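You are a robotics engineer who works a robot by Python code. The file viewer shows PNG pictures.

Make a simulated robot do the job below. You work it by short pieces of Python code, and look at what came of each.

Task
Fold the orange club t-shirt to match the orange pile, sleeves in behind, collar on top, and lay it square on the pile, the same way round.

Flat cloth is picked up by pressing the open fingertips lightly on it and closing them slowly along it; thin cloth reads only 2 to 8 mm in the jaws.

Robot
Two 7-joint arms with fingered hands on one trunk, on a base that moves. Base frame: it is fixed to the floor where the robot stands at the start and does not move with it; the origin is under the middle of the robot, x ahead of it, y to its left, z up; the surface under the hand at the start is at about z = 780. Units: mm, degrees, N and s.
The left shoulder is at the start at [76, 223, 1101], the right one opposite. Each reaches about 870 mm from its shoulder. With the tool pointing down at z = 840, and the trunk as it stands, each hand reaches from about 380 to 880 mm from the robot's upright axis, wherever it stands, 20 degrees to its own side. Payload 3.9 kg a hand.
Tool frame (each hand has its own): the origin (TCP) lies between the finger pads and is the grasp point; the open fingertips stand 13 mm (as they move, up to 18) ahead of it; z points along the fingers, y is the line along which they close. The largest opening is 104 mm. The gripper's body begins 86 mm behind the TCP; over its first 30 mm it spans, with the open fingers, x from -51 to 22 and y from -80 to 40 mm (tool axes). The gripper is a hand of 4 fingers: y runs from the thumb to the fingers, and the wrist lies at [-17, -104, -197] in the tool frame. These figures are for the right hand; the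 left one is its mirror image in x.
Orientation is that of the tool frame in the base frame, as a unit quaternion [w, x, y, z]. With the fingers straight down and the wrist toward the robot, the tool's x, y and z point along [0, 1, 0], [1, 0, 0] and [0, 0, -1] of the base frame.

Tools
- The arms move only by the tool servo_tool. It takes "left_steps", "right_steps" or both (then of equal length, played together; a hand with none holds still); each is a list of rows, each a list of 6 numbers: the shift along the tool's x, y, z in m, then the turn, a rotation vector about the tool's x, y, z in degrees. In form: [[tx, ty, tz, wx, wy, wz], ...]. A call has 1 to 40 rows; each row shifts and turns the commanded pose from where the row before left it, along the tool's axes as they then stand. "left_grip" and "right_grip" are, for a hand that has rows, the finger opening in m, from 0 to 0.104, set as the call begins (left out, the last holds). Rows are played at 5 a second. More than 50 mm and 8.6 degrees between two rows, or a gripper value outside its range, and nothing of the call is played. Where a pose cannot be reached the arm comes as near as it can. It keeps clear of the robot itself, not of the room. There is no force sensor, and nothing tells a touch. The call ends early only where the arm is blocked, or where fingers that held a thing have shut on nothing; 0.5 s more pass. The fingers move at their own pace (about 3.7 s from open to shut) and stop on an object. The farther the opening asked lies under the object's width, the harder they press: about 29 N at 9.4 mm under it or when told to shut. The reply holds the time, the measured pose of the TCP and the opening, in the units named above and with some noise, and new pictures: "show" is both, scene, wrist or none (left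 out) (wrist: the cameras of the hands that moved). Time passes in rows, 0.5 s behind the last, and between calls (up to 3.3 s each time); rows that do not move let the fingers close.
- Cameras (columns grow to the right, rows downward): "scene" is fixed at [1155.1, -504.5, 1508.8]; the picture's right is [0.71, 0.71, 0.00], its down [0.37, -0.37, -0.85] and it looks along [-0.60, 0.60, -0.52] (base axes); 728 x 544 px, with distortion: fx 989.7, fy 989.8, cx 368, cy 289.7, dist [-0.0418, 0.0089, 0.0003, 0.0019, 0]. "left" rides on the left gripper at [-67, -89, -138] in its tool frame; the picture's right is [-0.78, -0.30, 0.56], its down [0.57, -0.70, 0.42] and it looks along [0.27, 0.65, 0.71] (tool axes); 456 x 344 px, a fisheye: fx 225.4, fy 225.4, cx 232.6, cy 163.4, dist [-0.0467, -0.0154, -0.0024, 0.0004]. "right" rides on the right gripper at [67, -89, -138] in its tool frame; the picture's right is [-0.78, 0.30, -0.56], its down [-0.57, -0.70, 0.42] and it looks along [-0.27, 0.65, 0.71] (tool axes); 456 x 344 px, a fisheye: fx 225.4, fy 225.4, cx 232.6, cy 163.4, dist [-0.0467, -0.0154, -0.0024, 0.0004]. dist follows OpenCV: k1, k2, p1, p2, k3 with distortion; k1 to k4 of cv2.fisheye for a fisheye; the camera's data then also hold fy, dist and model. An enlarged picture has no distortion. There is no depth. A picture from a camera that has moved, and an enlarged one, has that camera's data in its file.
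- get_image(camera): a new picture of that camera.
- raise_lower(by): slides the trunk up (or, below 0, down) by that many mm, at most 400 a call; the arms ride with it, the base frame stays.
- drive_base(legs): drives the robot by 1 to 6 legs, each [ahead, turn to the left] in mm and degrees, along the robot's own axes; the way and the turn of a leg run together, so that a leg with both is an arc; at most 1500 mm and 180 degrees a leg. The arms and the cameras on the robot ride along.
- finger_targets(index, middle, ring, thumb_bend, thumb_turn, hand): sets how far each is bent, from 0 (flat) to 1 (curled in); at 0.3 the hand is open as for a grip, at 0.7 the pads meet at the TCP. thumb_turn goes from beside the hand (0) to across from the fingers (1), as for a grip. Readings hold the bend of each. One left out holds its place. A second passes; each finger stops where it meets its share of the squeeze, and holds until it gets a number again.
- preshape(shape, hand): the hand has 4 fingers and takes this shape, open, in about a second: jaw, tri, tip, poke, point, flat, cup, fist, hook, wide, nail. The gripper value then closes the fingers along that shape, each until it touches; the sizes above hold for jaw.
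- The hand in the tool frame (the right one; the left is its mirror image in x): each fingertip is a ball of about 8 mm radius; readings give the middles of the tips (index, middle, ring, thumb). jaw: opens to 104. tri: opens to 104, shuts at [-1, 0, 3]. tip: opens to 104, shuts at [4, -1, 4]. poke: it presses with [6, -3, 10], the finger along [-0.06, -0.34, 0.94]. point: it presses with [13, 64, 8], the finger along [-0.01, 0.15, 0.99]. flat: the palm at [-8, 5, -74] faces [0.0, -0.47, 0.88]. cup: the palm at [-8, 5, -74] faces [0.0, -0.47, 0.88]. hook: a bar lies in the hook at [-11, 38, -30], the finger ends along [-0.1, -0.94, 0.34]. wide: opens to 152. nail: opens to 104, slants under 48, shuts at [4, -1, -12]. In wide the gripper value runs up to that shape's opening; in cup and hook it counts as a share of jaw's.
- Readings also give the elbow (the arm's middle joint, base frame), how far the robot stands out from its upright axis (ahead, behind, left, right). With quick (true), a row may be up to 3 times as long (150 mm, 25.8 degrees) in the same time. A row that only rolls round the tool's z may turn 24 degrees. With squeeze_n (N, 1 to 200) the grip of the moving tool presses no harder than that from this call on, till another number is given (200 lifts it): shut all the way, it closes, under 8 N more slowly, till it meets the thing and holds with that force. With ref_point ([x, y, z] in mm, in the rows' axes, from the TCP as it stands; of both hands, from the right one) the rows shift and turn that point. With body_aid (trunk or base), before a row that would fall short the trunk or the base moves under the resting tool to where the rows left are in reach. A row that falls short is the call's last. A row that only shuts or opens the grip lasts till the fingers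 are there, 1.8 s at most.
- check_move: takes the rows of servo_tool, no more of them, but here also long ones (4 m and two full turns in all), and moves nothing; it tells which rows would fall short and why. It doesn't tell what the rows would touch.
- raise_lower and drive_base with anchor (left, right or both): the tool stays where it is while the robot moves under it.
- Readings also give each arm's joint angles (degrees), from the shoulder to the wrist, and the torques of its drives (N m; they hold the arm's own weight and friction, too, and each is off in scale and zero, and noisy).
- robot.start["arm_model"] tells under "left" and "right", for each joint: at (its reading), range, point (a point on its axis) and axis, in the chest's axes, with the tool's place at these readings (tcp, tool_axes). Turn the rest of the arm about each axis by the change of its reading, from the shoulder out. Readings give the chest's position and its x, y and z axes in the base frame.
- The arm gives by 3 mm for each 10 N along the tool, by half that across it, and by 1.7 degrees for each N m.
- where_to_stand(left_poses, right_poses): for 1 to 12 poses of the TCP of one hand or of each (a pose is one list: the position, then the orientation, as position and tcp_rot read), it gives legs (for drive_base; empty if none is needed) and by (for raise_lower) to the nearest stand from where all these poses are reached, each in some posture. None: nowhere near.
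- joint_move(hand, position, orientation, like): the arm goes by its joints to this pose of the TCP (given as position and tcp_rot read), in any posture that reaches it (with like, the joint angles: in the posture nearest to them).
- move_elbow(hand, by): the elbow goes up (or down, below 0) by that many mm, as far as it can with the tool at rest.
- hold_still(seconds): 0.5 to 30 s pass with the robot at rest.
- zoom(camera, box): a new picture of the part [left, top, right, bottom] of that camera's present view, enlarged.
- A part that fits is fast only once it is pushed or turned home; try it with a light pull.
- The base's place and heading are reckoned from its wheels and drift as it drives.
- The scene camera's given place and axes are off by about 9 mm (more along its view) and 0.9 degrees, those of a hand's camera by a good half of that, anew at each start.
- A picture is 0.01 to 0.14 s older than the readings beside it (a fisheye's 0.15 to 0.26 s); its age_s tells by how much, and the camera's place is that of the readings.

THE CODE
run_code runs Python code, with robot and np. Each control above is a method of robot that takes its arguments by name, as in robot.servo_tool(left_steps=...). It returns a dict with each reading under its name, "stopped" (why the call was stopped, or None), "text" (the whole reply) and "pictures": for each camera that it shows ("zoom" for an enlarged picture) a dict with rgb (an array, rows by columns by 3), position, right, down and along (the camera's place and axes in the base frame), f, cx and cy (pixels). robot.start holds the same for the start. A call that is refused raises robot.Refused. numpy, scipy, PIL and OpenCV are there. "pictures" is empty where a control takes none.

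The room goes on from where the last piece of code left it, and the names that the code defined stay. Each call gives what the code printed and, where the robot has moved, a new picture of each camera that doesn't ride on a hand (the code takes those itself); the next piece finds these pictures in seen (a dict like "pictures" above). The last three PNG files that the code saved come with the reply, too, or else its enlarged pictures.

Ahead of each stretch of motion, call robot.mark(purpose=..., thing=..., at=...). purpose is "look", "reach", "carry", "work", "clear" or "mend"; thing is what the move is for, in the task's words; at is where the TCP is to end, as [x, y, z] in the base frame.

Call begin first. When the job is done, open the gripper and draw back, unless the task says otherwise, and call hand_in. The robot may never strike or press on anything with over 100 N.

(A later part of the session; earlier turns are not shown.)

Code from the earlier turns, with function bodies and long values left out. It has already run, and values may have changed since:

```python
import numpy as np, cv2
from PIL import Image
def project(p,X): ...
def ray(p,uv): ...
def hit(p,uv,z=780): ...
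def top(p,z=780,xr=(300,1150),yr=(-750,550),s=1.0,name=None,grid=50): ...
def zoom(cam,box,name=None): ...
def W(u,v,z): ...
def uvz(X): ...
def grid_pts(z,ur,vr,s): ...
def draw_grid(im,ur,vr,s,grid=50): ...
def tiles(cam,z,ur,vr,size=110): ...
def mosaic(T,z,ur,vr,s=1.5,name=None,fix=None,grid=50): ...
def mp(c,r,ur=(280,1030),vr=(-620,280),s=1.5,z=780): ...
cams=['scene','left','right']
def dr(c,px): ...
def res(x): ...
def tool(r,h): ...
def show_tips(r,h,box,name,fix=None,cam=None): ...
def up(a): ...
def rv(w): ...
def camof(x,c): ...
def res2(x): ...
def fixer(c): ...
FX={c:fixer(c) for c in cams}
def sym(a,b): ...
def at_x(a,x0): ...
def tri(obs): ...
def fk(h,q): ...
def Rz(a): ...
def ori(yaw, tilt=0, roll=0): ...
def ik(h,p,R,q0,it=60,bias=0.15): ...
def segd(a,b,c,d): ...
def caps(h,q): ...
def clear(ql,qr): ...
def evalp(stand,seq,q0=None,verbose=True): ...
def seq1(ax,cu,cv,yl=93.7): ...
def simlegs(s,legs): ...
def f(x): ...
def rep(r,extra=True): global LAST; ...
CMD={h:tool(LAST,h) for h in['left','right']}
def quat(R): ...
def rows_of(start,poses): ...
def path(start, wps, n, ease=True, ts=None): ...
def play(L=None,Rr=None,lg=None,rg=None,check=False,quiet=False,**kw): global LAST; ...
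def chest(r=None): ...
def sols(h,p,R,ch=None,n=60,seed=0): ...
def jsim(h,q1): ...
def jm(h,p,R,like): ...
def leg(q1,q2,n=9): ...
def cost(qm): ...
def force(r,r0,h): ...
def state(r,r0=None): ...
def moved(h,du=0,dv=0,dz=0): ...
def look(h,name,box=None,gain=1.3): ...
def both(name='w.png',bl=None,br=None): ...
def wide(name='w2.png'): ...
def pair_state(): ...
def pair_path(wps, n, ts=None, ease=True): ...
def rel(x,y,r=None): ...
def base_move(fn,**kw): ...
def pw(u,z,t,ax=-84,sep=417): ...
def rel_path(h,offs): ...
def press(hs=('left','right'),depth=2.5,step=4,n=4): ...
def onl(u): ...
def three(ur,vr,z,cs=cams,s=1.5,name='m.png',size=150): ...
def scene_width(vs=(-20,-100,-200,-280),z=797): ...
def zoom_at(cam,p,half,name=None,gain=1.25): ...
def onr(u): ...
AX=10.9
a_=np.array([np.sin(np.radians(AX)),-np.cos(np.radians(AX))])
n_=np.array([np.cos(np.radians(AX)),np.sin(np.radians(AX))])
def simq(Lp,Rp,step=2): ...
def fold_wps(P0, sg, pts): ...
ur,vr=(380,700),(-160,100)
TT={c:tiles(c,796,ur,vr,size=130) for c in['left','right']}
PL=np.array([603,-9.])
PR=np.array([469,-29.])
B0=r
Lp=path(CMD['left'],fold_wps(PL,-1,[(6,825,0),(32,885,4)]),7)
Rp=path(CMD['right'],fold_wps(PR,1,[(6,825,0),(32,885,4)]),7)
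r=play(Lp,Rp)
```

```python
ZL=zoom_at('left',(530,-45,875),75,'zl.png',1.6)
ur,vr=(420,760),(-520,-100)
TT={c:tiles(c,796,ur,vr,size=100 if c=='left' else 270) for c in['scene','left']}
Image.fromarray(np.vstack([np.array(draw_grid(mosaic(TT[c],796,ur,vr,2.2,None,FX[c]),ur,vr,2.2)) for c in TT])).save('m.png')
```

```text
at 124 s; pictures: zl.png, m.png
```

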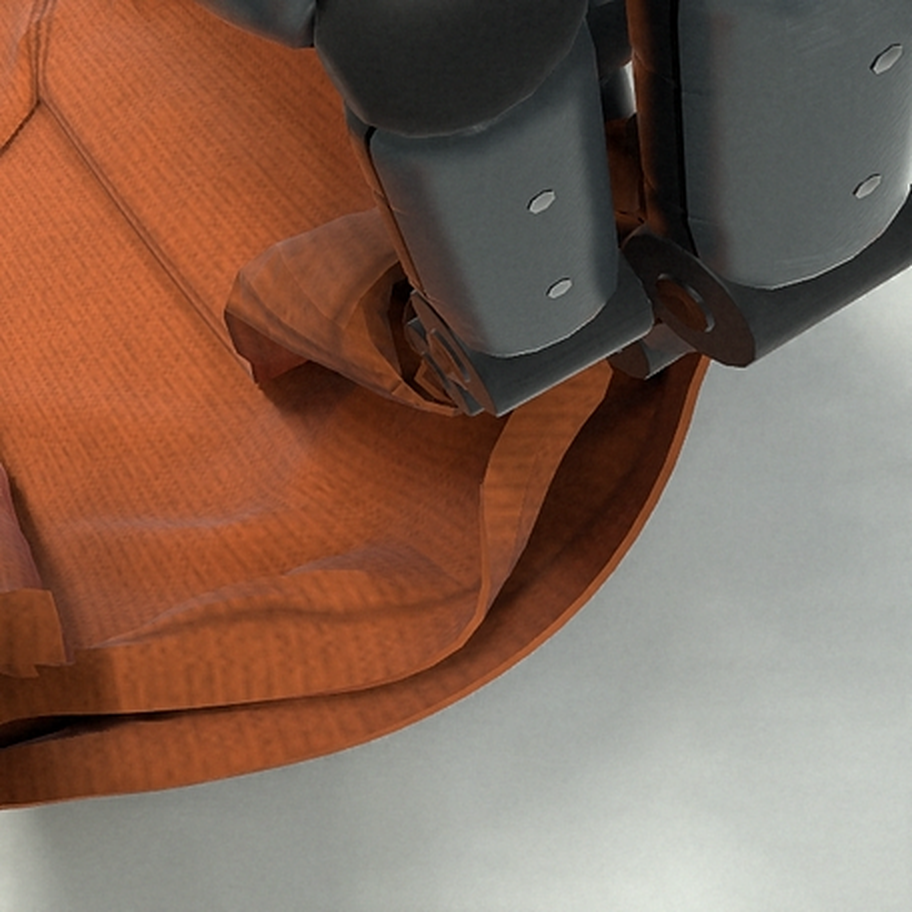

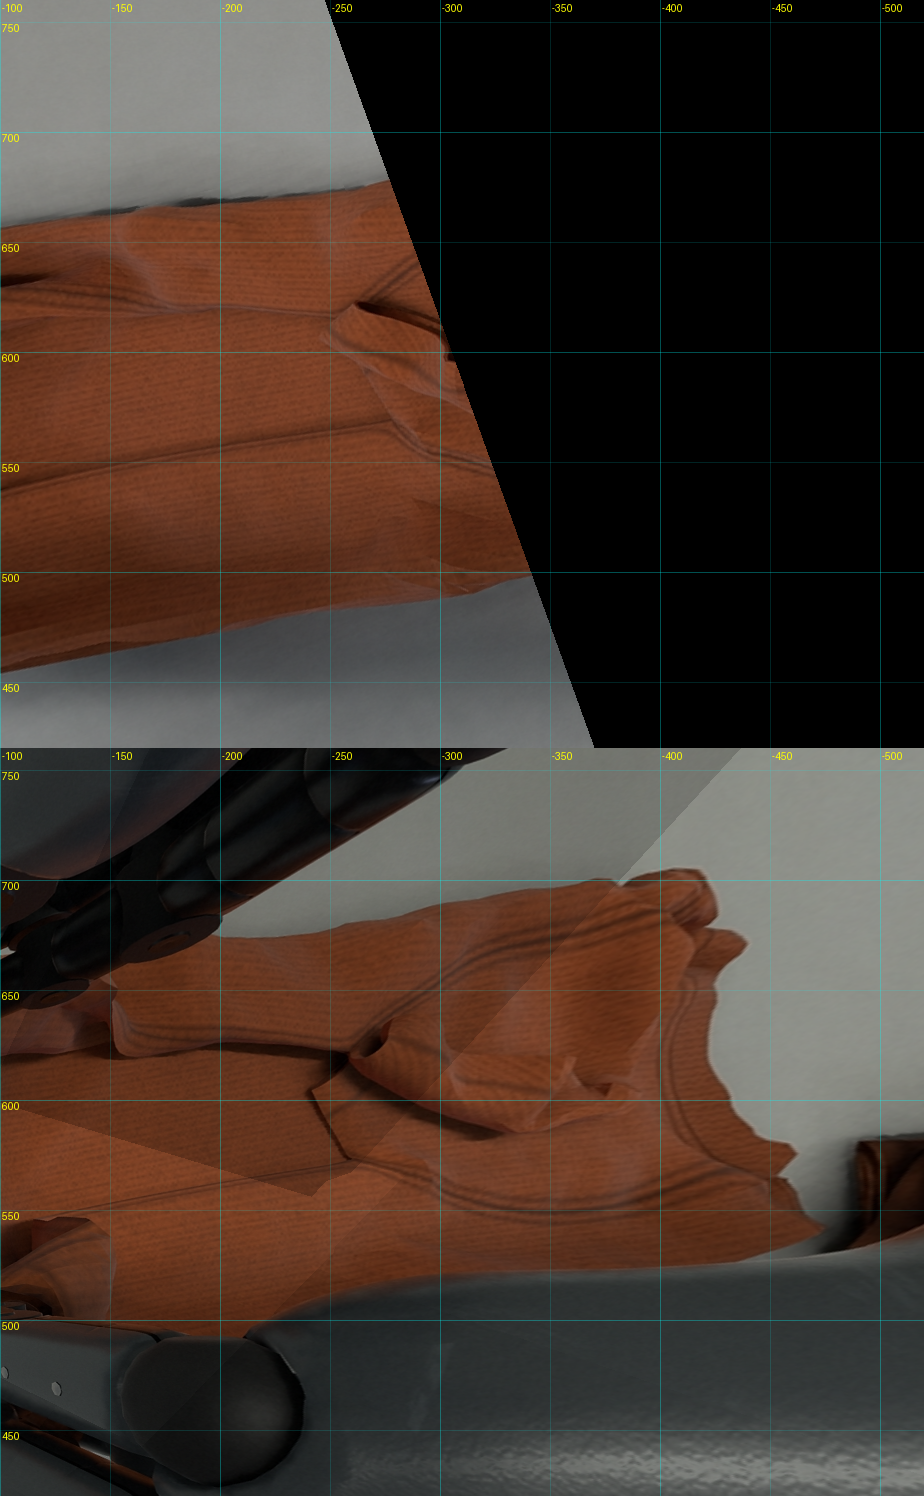

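```python
PR2=PR-n_*9
FP=[(125,962,12),(222,990,20),(300,962,27),(348,905,32)]
Lp=path(CMD['left'],fold_wps(PL,-1,FP),20); Rp=path(CMD['right'],fold_wps(PR2,1,FP),20)
play(Lp,Rp,check=True)
robot.mark(purpose='work',thing='orange club t-shirt',at=W(*(PR2+a_*410),835).round().tolist())
r=play(Lp,Rp); wide()
ur,vr=(420,760),(-520,-100)
TT={c:tiles(c,800,ur,vr,size=130 if c!='scene' else 270) for c in cams}
Image.fromarray(np.hstack([np.array(draw_grid(mosaic(TT[c],800,ur,vr,1.4,None,FX[c]),ur,vr,1.4)) for c in TT])).save('m.png')
```

```text
every row is in reach
left fingertips at the last pose, as now bent (base frame): [[751.0, -38.0, 897.0], [764.0, -24.0, 897.0], [778.0, -12.0, 904.0], [750.0, -23.0, 905.0]]
right fingertips at the last pose, as now bent (base frame): [[628.0, -111.0, 902.0], [641.0, -99.0, 904.0], [657.0, -91.0, 905.0], [641.0, -114.0, 897.0]]
left err [-0.1 -0.  -0.5] deg 0.1
right err [-0.3  0.4  0.2] deg 0.3
t 128.4 stopped None
left [ 668.7 -350.8  904.5] yaw -79.0 z [-0.1, 0.52, -0.85] open 0.0 q [68.0, 21.0, -64.0, 85.0, 71.0, -89.0, -17.0]
right [ 525.6 -372.   905.2] yaw 101.0 z [-0.1, 0.52, -0.85] open 0.0 q [31.0, 73.0, -51.0, 127.0, 132.0, -34.0, -73.0]
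base [ 135.5 -403.1] 10.799999999999997 chest z 1200.3
at 129 s; pictures: scene, w2.png, m.png
```

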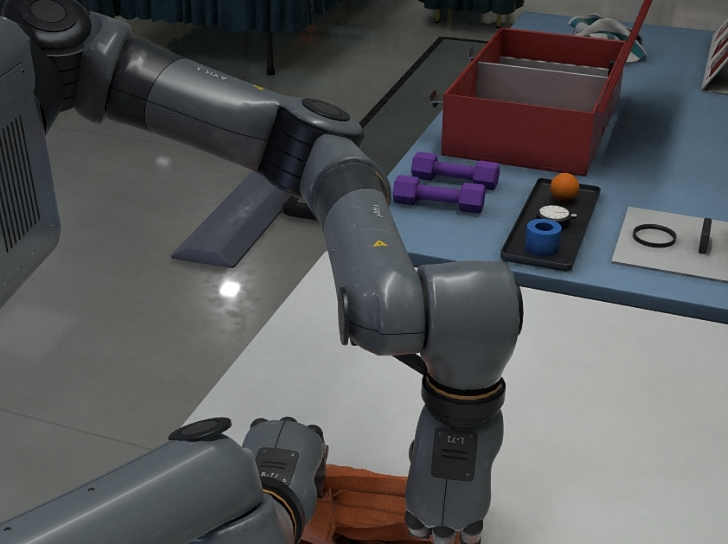

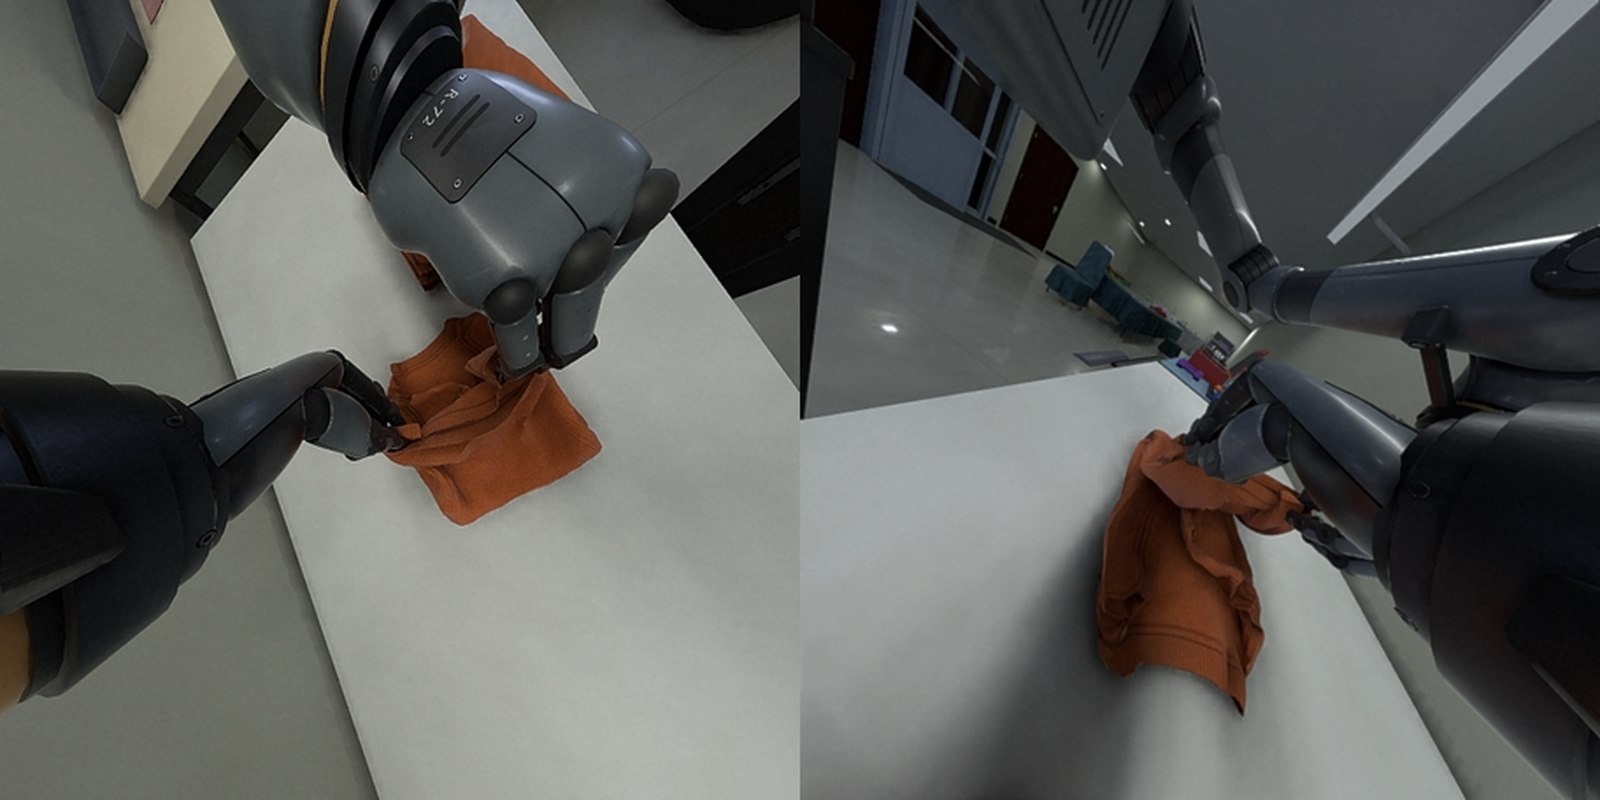

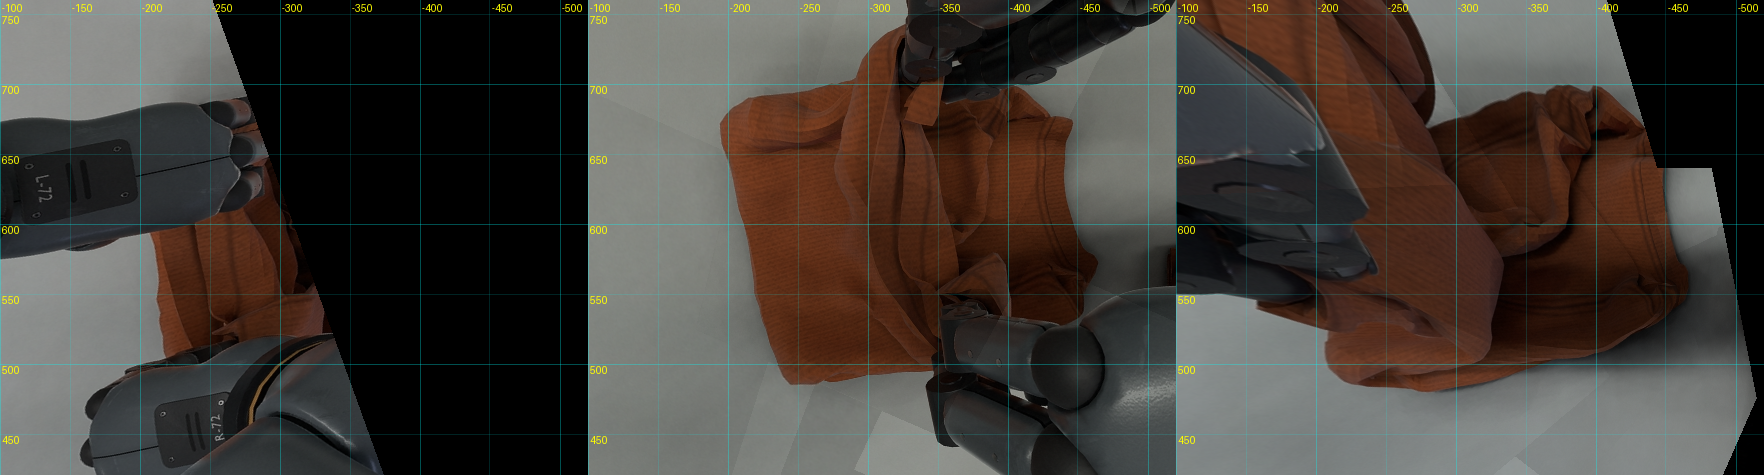

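```python
FP=[(385,868,34),(408,838,35)]
Lp=path(CMD['left'],fold_wps(PL,-1,FP),7); Rp=path(CMD['right'],fold_wps(PR2,1,FP),7)
play(Lp,Rp,check=True)
r=play(Lp,Rp); wide()
ur,vr=(440,760),(-530,-160)
TT={'left':tiles('left',802,ur,vr,size=110)}; mosaic(TT['left'],802,ur,vr,3,'m.png',FX['left'],25);
```

```text
every row is in reach
left fingertips at the last pose, as now bent (base frame): [[787.0, -85.0, 829.0], [800.0, -72.0, 830.0], [813.0, -60.0, 837.0], [787.0, -71.0, 839.0]]
right fingertips at the last pose, as now bent (base frame): [[663.0, -160.0, 836.0], [676.0, -146.0, 836.0], [693.0, -139.0, 838.0], [676.0, -162.0, 830.0]]
left err [-0.   0.5 -0.4] deg 0.2
right err [-0.4  0.2 -0.4] deg 0.2
t 130.4 stopped None
left [ 680.1 -409.2  837.6] yaw -79.3 z [-0.11, 0.56, -0.82] open 0.0 q [70.0, 5.0, -72.0, 63.0, 69.0, -82.0, -20.0]
right [ 536.9 -431.1  837.6] yaw 101.1 z [-0.11, 0.56, -0.82] open 0.0 q [19.0, 70.0, -45.0, 114.0, 141.0, -45.0, -93.0]
base [ 135.5 -403.1] 10.799999999999997 chest z 1200.5
at 131 s; pictures: scene, w2.png, m.png
```

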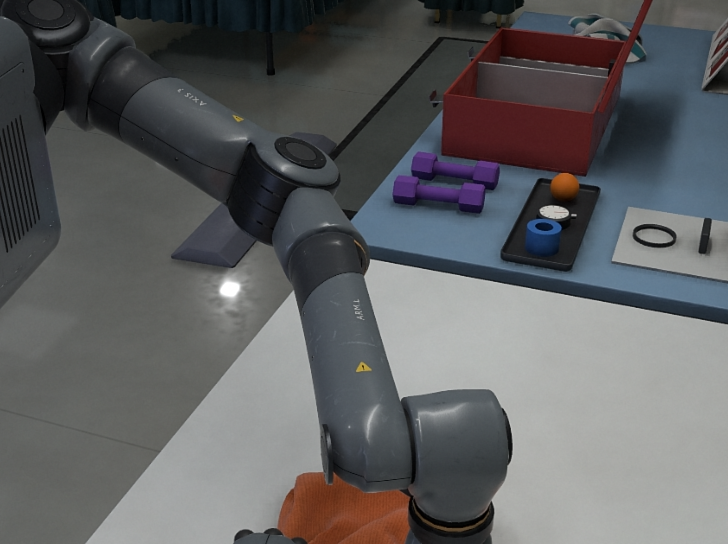

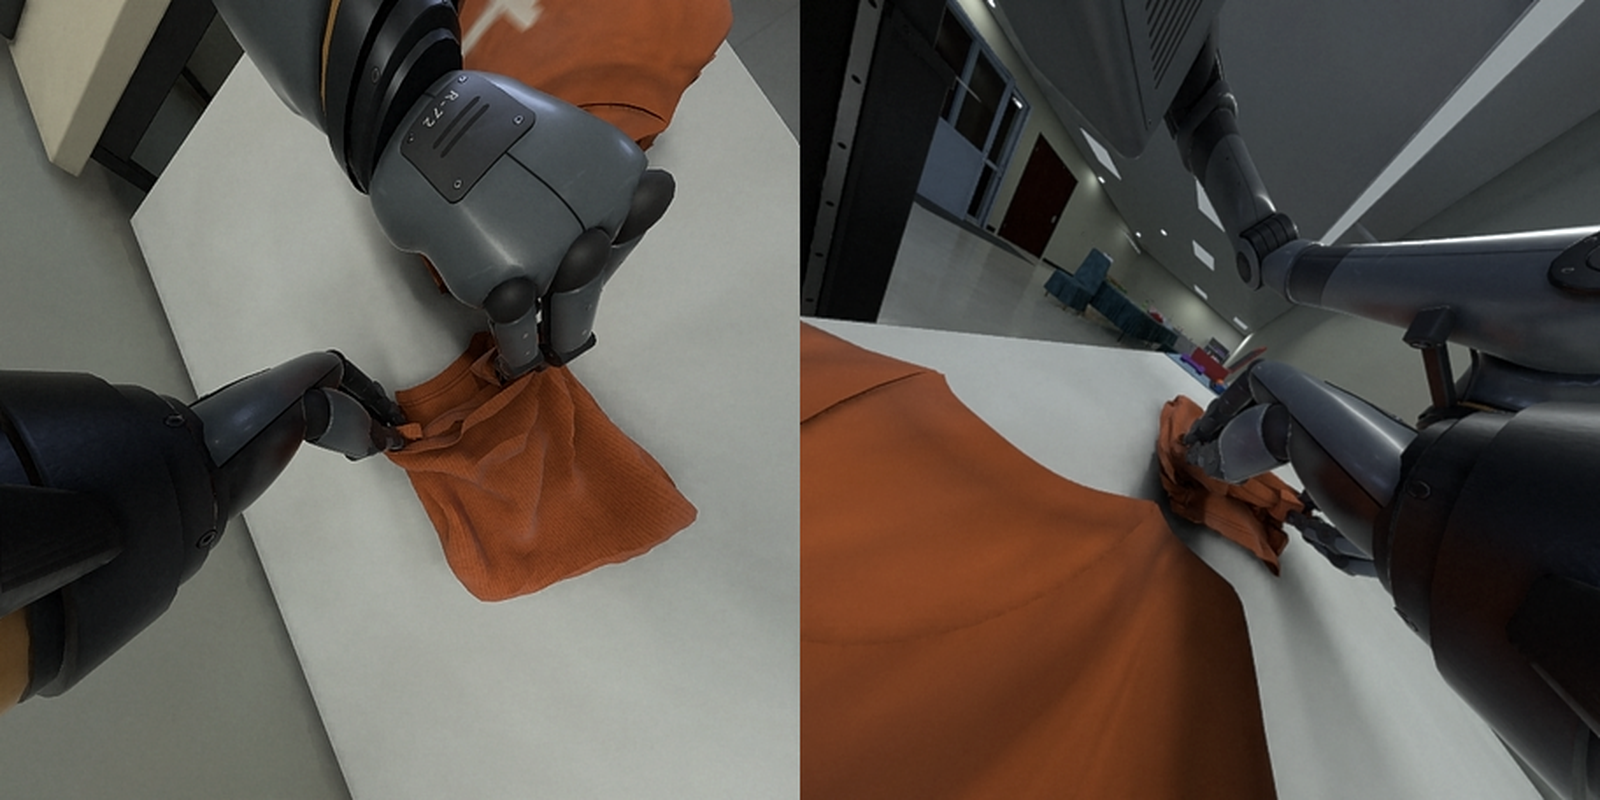

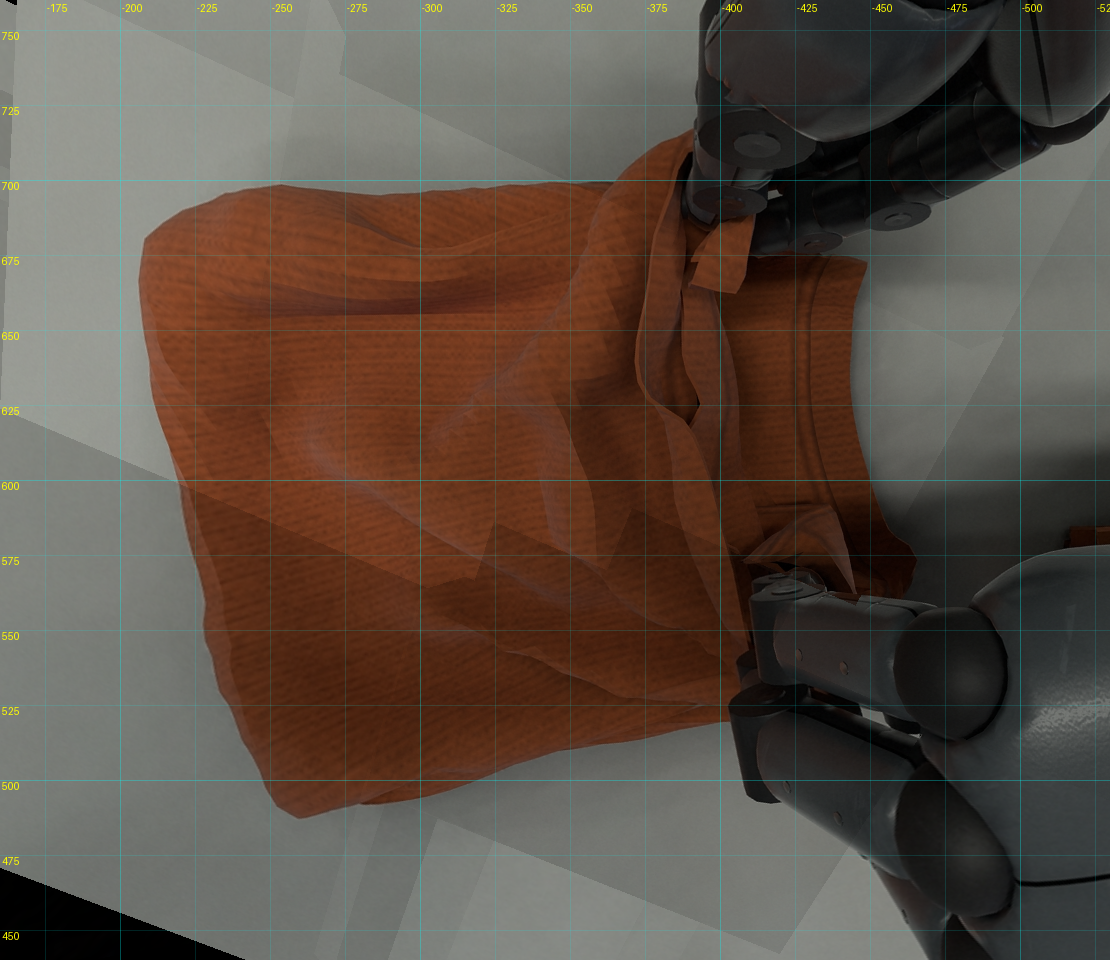

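```python
Lp=path(CMD['left'],fold_wps(PL,-1,[(422,826,35)]),3); Rp=path(CMD['right'],fold_wps(PR2,1,[(408,832,30)]),3)
r=play(Lp,Rp,quiet=True)
robot.mark(purpose='clear',thing='orange club t-shirt',at=W(520,-300,930).round().tolist())
prof=[(0,0),(1,0),(3,1),(5,2),(8,4),(12,8),(15,16),(17,30)]
Lp=rel_path('left',[(*(a_*d),z) for d,z in prof]); Rp=rel_path('right',[(*(a_*d),z) for d,z in prof])
Lp+=path(Lp[-1],[((680,-400,905),ori(AX-90,-22)),((652,-250,935),ori(AX-90,0))],11); Rp+=path(Rp[-1],[((536,-420,910),ori(AX+90,18)),((508,-278,935),ori(AX+90,0))],11)
play(Lp,Rp,check=True)
r=play(Lp,Rp,lg=38,rg=38)
ur,vr=(420,760),(-540,-150)
TT={c:tiles(c,805,ur,vr,size=110 if c!='scene' else 270) for c in cams}
for c in TT: mosaic(TT[c],805,ur,vr,2.6,'s8_'+c+'.png',FX[c],25)
```

```text
every row is in reach
left fingertips at the last pose, as now bent (base frame): [[695.0, 44.0, 931.0], [708.0, 57.0, 930.0], [720.0, 71.0, 935.0], [693.0, 60.0, 932.0]]
right fingertips at the last pose, as now bent (base frame): [[572.0, -35.0, 932.0], [584.0, -22.0, 930.0], [601.0, -14.0, 934.0], [586.0, -39.0, 932.0]]
left err [-1.  -0.6 -0.2] deg 0.4
right err [-0.1 -0.6 -0. ] deg 0.3
t 138.0 stopped None
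left [ 651.  -250.6  934.8] yaw -79.3 z [-0.01, 0.0, -1.0] open 39.2 q [47.0, 48.0, -43.0, 106.0, 89.0, -72.0, -36.0]
right [ 507.9 -278.6  935. ] yaw 100.9 z [0.0, 0.0, -1.0] open 38.8 q [63.0, 52.0, -72.0, 131.0, 74.0, -51.0, -0.0]
base [ 135.5 -403.1] 10.799999999999997 chest z 1201.0
at 138 s; pictures: scene, s8_scene.png, s8_left.png, s8_right.png
```

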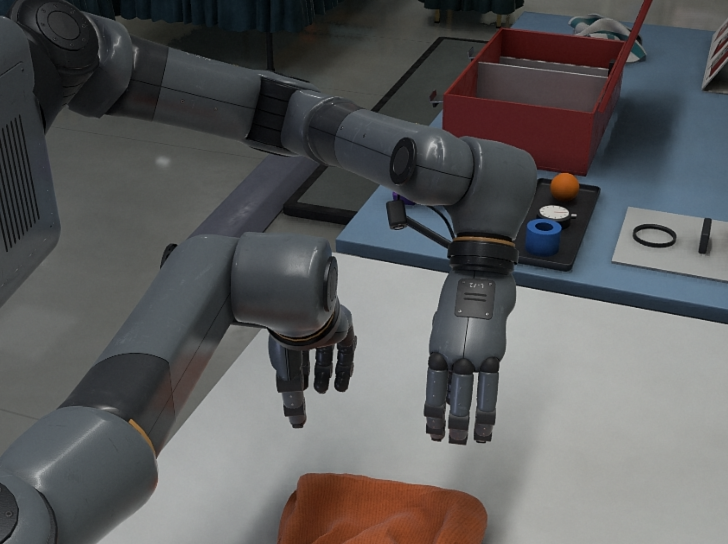

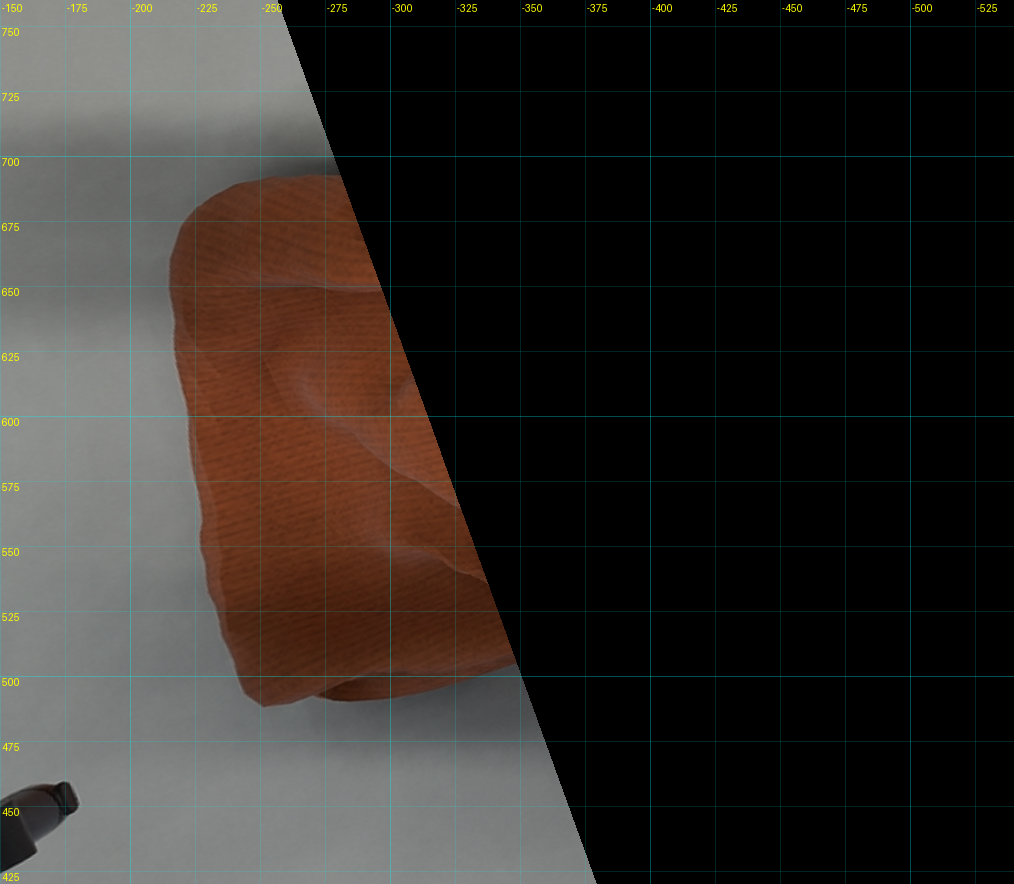

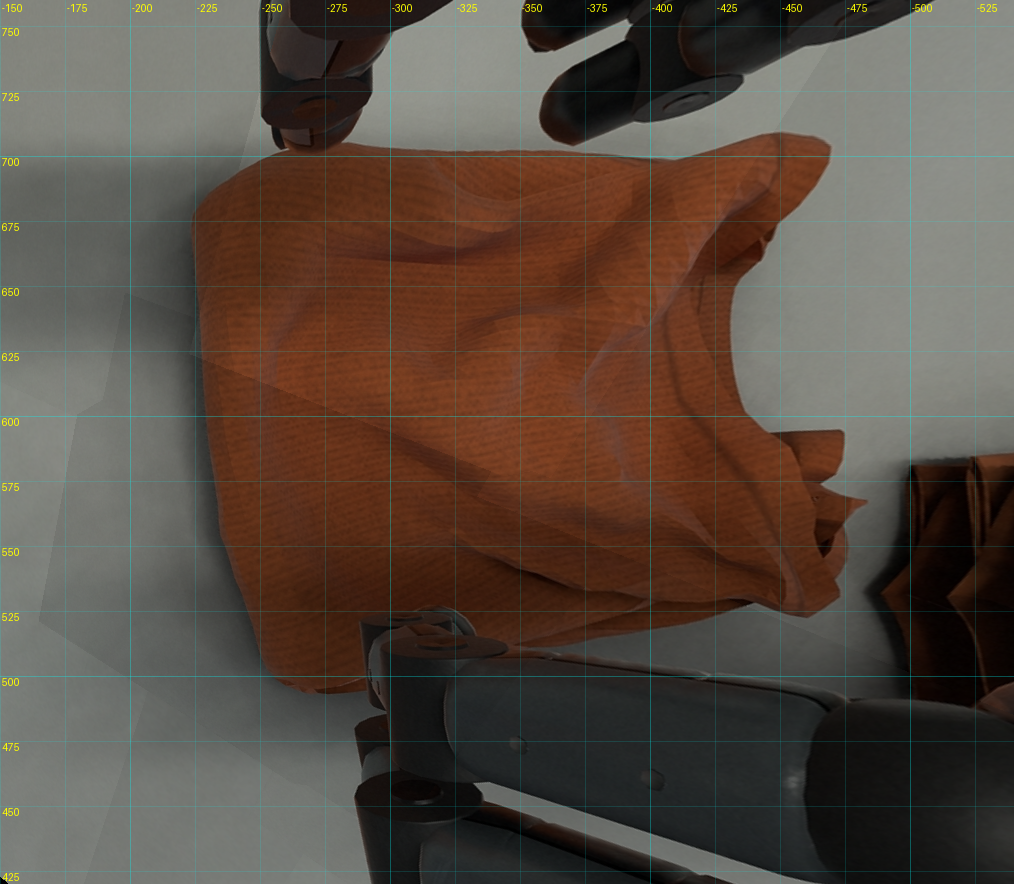

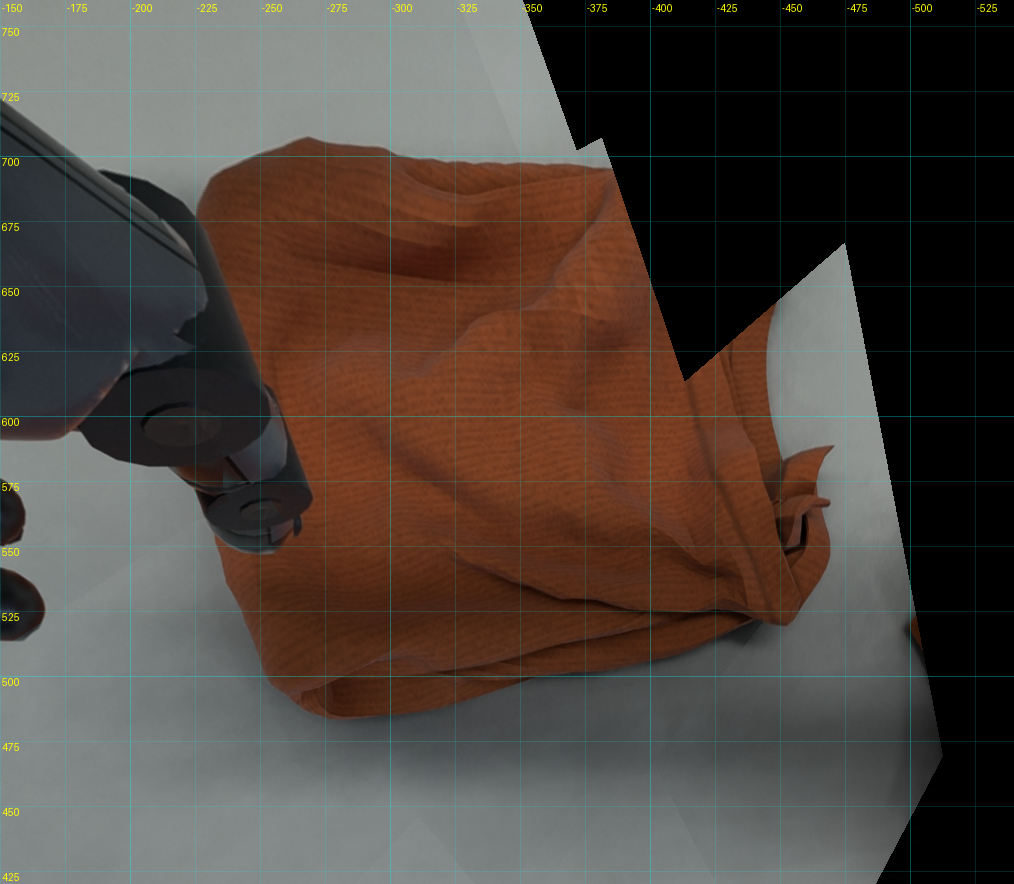

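```python
def cp(c,z,ax,t,half=68):
    n=np.array([np.cos(np.radians(ax)),np.sin(np.radians(ax))]); c=np.array(c,float)
    return dict(left=((*(c+n*half),z),ori(ax-90,-t)),right=((*(c-n*half),z),ori(ax+90,t)))
qn={h:np.array(LAST[h+'_joint angles']) for h in CMD}
for hd,up_ in((-25,1200),(-35,1200)):
    s=[dict(n='pick',**cp((592,-246),812,10.5,-30)),dict(n='rise',**cp((590,-330),970,10,-10)),dict(n='hang',**cp((570,-400),1090,9,0))]
    st2=(135,-403,hd,up_)
    s+=[dict(n=n,stand=st2,**cp(c_,z,6.3,t)) for n,c_,z,t in(('top',(463,-485),1100,5),('mid',(477,-610),985,22),('end',(491,-741),865,33))]
    print(hd); evalp((135,-403,10.8,1200),s,qn)
```

```text
-25
pick [0, 44, 0, 41, 47] [ 26.  31. -24.  81. 102. -71. -77.] [ 70.  25. -88. 103.  69. -70.   5.]
rise [0, 38, 0, 8, 47] [ 47.  41. -40. 106.  90. -68. -33.] [ 65.  61. -65. 136.  84. -63.  -2.]
hang [0, 38, 12, 0, 40] [ 74.  40. -50. 106.  96. -73. -14.] [ 50.  81. -26. 144. 115. -65. -13.]
top [35, 0, 0, 2, 62] [ 48.  82. -24. 144.  98. -71.  20.] [ 61.  52. -36. 142. 116. -74. -21.]
mid [0, 24, 0, 15, 47] [ 79.  50. -73. 120.  81. -74.  29.] [ 23.  59. -22. 129. 123. -81. -61.]
end [0, 33, 0, 18, 47] [ 81.  10. -83.  69.  82. -74.  16.] [ 22.  55. -27.  92. 128. -97. -93.]
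-35
pick [0, 44, 0, 41, 47] [ 26.  31. -24.  81. 102. -71. -77.] [ 70.  25. -88. 103.  69. -70.   5.]
rise [0, 38, 0, 8, 47] [ 47.  41. -40. 106.  90. -68. -33.] [ 65.  61. -65. 136.  84. -63.  -2.]
hang [0, 38, 12, 0, 40] [ 74.  40. -50. 106.  96. -73. -14.] [ 50.  81. -26. 144. 115. -65. -13.]
top [103, 0, 0, 10, 92] [ 43. 126. -16. 144. 130. -44.   4.] [ 69.  41. -44. 134. 115. -75. -25.]
mid [0, 14, 0, 22, 47] [ 69.  63. -65. 130.  80. -76.  32.] [ 39.  50. -36. 122. 122. -83. -62.]
end [0, 41, 0, 16, 47] [ 76.  27. -81.  84.  80. -74.  24.] [ 38.  45. -40.  83. 127. -99. -94.]
at 138 s; pictures: none, as the robot has not moved
```

```python
for leg_ in([-80,-36],[-100,-36]):
    e=simlegs((135.5,-403,10.8),[leg_])[-1]; st2=(*e,1200); print(leg_,np.round(e))
    s=[dict(n='hang',**cp((610,-370),1090,9,0))]+[dict(n=n,stand=st2,**cp(c_,z,6.3,t)) for n,c_,z,t in(('top',(463,-485),1100,5),('mid',(477,-610),985,22),('end',(491,-741),865,33))]
    evalp((135,-403,10.8,1200),s,qn)
AX=10.0; a_=np.array([np.sin(np.radians(AX)),-np.cos(np.radians(AX))]); n_=np.array([np.cos(np.radians(AX)),np.sin(np.radians(AX))])
PL=np.array([659,-238.]); PR=np.array([524,-258.])
Lp=path(CMD['left'],fold_wps(PL,-1,[(-8,870,-24),(-3,832,-30)]),9); Rp=path(CMD['right'],fold_wps(PR,1,[(-8,870,-24),(-3,832,-30)]),9)
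play(Lp,Rp,check=True)
robot.mark(purpose='reach',thing='orange club t-shirt',at=W(*PR,803).round().tolist())
r=play(Lp,Rp,lg=42,rg=42); B0=r; both('w0.png',gain if False else None); ZS=zoom_at('scene',(590,-240,820),130,'zs.png')
```

```text
[-80, -36] [  57. -393.  -25.]
hang [0, 40, 0, 8, 47] [ 75.  39. -49.  97.  99. -75. -22.] [ 61.  75. -40. 136. 111. -66. -13.]
top [0, 10, 0, 18, 47] [ 57.  81. -36. 134.  99. -69.   9.] [ 67.  47. -42. 126. 115. -76. -30.]
mid [0, 38, 0, 31, 47] [ 79.  48. -71. 106.  85. -74.  16.] [ 38.  51. -31. 113. 121. -84. -63.]
end [0, 23, 0, 14, 47] [ 82.  -0. -78.  40.  84. -75.  -4.] [  38.   45.  -34.   72.  126. -101.  -95.]
[-100, -36] [  38. -391.  -25.]
hang [0, 40, 0, 8, 47] [ 75.  39. -49.  97.  99. -75. -22.] [ 61.  75. -40. 136. 111. -66. -13.]
top [0, 14, 0, 22, 47] [ 58.  80. -38. 130.  99. -70.   6.] [ 69.  45. -43. 122. 115. -77. -32.]
mid [0, 41, 0, 30, 47] [ 79.  47. -71. 102.  86. -74.  13.] [ 41.  49. -32. 108. 121. -85. -64.]
end [5, 12, 0, 13, 46] [ 86. -11. -79.  16.  90. -74. -16.] [  42.   42.  -35.   66.  125. -102.  -97.]
every row is in reach
left fingertips at the last pose, as now bent (base frame): [[702.0, 45.0, 842.0], [719.0, 57.0, 842.0], [735.0, 71.0, 845.0], [682.0, 90.0, 815.0]]
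right fingertips at the last pose, as now bent (base frame): [[562.0, 8.0, 815.0], [578.0, 19.0, 815.0], [594.0, 33.0, 819.0], [597.0, -26.0, 844.0]]
left err [-0.6  0.  -0.5] deg 0.2
right err [-0.2  0.   0.1] deg 0.3
t 140.4 stopped None
left [ 657.9 -235.   831.5] yaw -80.0 z [0.09, -0.49, -0.87] open 42.0 q [29.0, 39.0, -31.0, 84.0, 111.0, -66.0, -76.0]
right [ 523.3 -255.   832.1] yaw 99.8 z [0.09, -0.49, -0.87] open 41.6 q [74.0, 25.0, -88.0, 104.0, 71.0, -70.0, 6.0]
base [ 135.5 -403.1] 10.799999999999997 chest z 1200.7
at 140 s; pictures: scene, w0.png, zs.png
```

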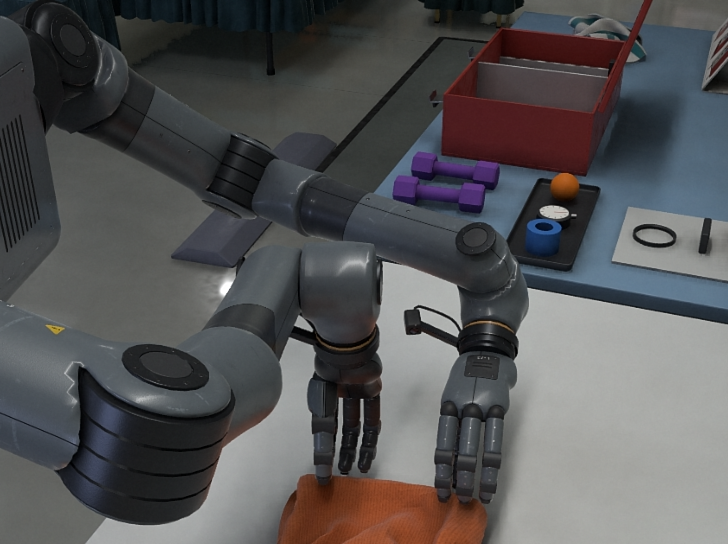

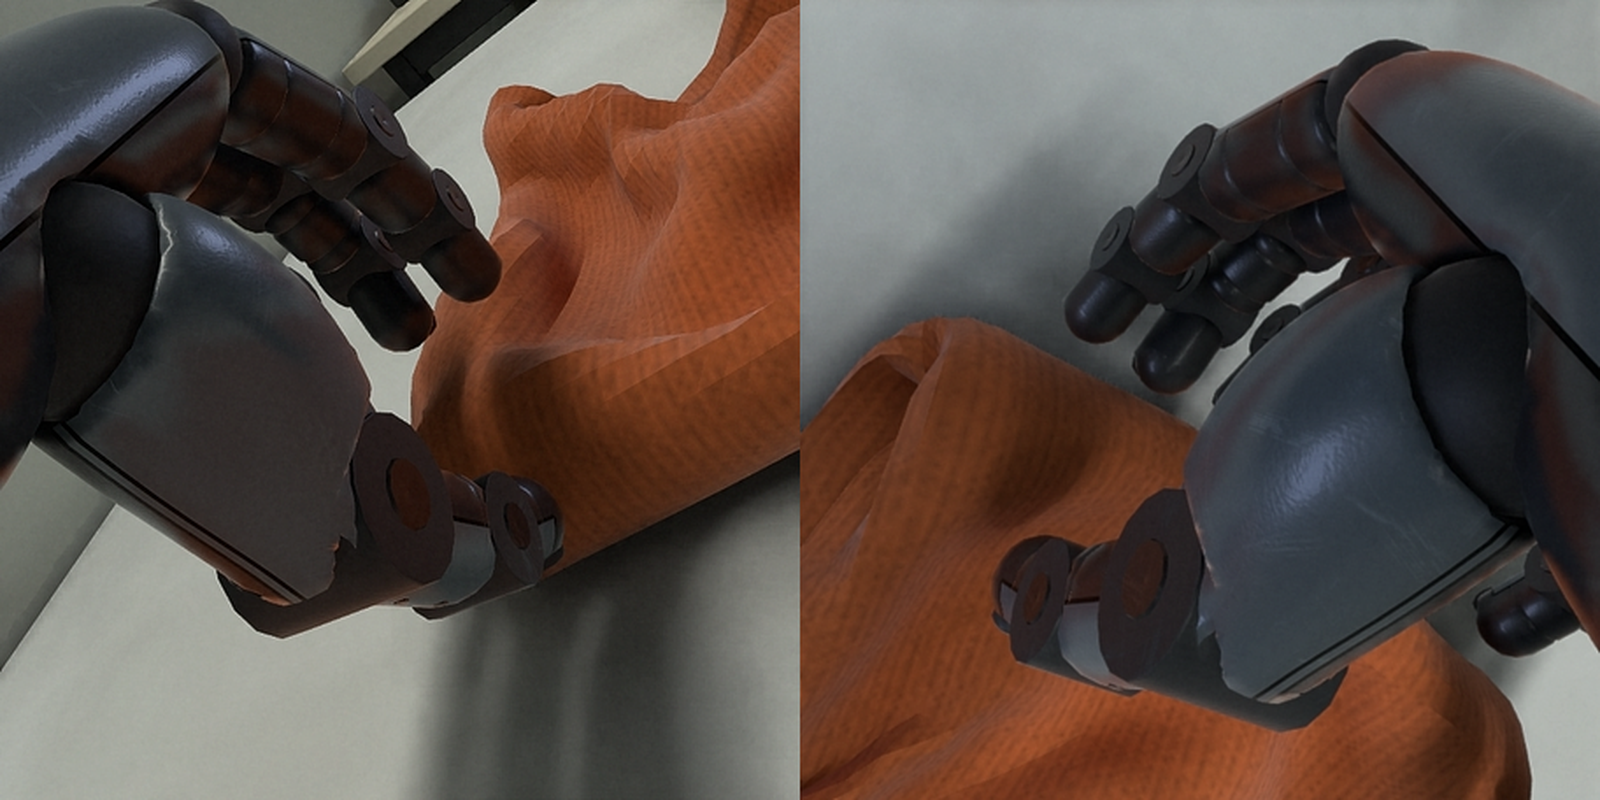

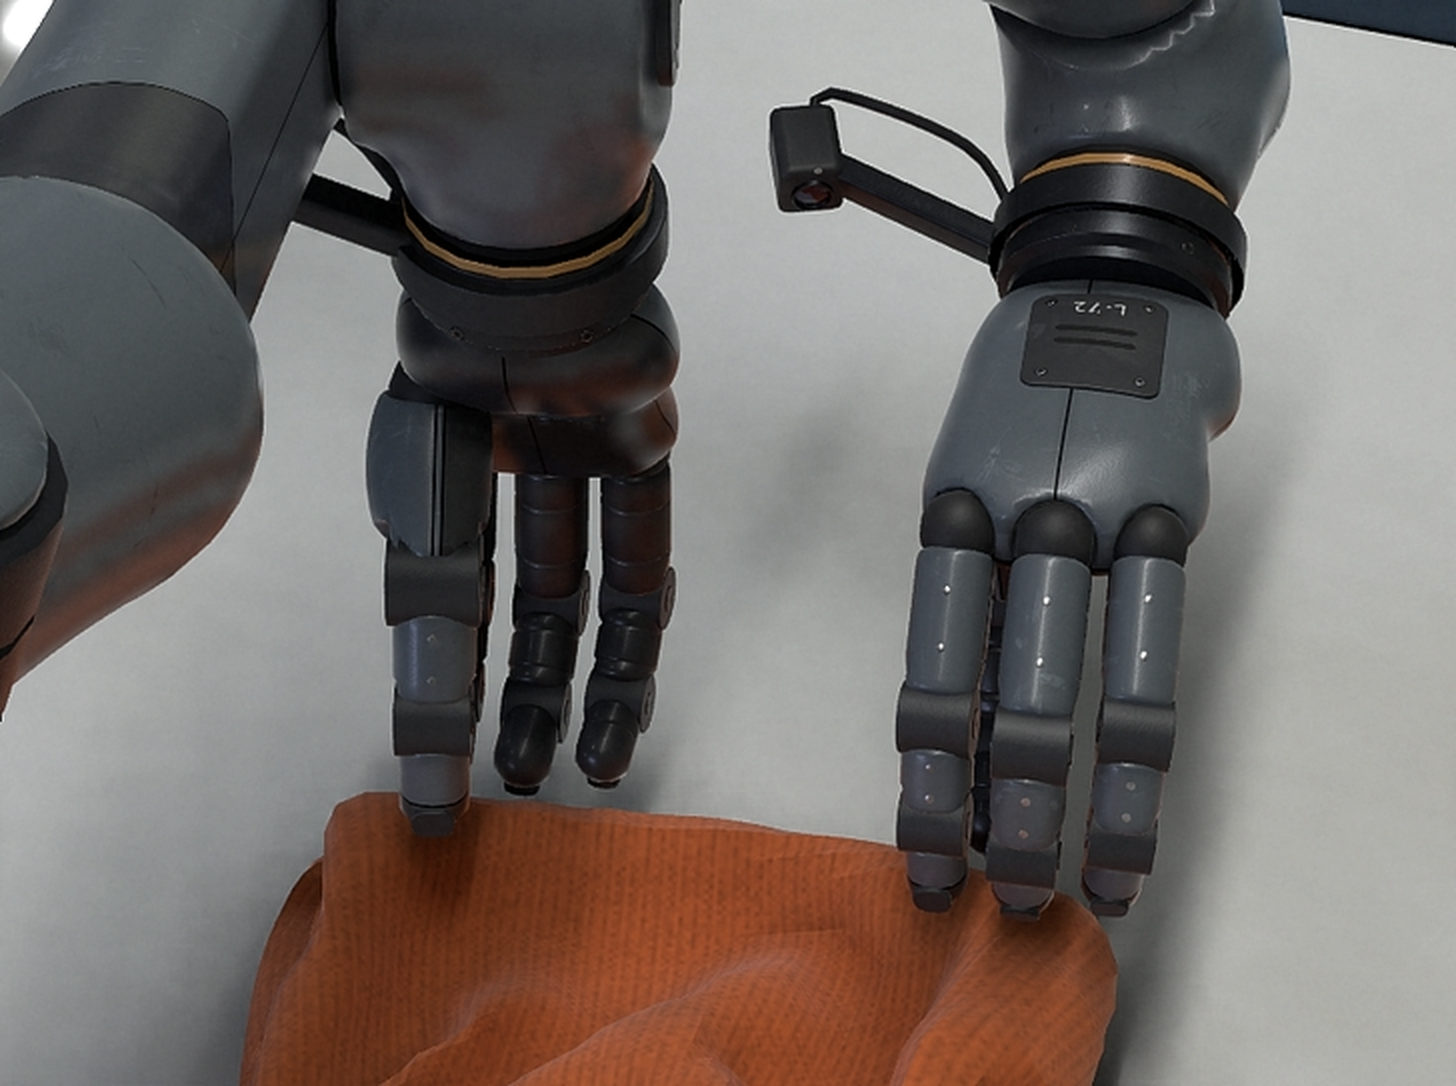

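```python
Lp=path(CMD['left'],fold_wps(PL,-1,[(-3,816,-30),(2,812,-30)]),4); Rp=path(CMD['right'],fold_wps(PR,1,[(-3,816,-30),(2,812,-30)]),4)
r=play(Lp,Rp,quiet=True); state(r,B0)
robot.mark(purpose='carry',thing='orange club t-shirt',at=W(423,-748,865).round().tolist())
prof=[(min(i+1,7)*0.6,-min(i+1,7)*10/7) for i in range(10)]
r=play(rel_path('left',[(*(a_*d),z) for d,z in prof]),rel_path('right',[(*(a_*d),z) for d,z in prof]),lg=0,rg=0,quiet=True); state(r,B0); both('w0.png')
FP=[(10,825,-29),(32,880,-22)]
r=play(path(CMD['left'],fold_wps(PL,-1,FP),7),path(CMD['right'],fold_wps(PR,1,FP),7)); wide(); ZS=zoom_at('scene',(590,-240,850),130,'zs.png')
```

```text
left z 811.5 cmd 812.0 open 42.0 tipz [822.5 822.2 825.8 794.3] bend [0.54, 0.54, 0.54, 0.54, 1.0] F [ 0.3  0.5 -0.2]
right z 811.9 cmd 812.0 open 41.6 tipz [794.1 794.2 798.1 823.3] bend [0.54, 0.54, 0.54, 0.53, 1.0] F [ 0.6 -0.7 -0.1]
left z 803.1 cmd 802.0 open 0.0 tipz [801.9 801.6 803.1 793.4] bend [0.68, 0.7, 0.71, 0.67, 1.0] F [0.2 0.4 3.2]
right z 802.6 cmd 802.0 open 0.0 tipz [796.5 796.3 800.1 807.1] bend [0.69, 0.71, 0.71, 0.66, 1.0] F [ 0.2 -1.   2.2]
left err [-0.4  0.   0.4] deg 0.2
right err [-0.4 -0.1  0.4] deg 0.2
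t 147.1 stopped None
left [ 664.2 -269.5  880.4] yaw -79.9 z [0.06, -0.37, -0.93] open 0.0 q [35.0, 42.0, -36.0, 95.0, 103.0, -62.0, -59.0]
right [ 529.2 -289.6  880.4] yaw 100.1 z [0.06, -0.37, -0.93] open 0.0 q [72.0, 39.0, -82.0, 118.0, 73.0, -67.0, 4.0]
base [ 135.5 -403.1] 10.799999999999997 chest z 1200.4
at 148 s; pictures: scene, w0.png, w2.png, zs.png
```

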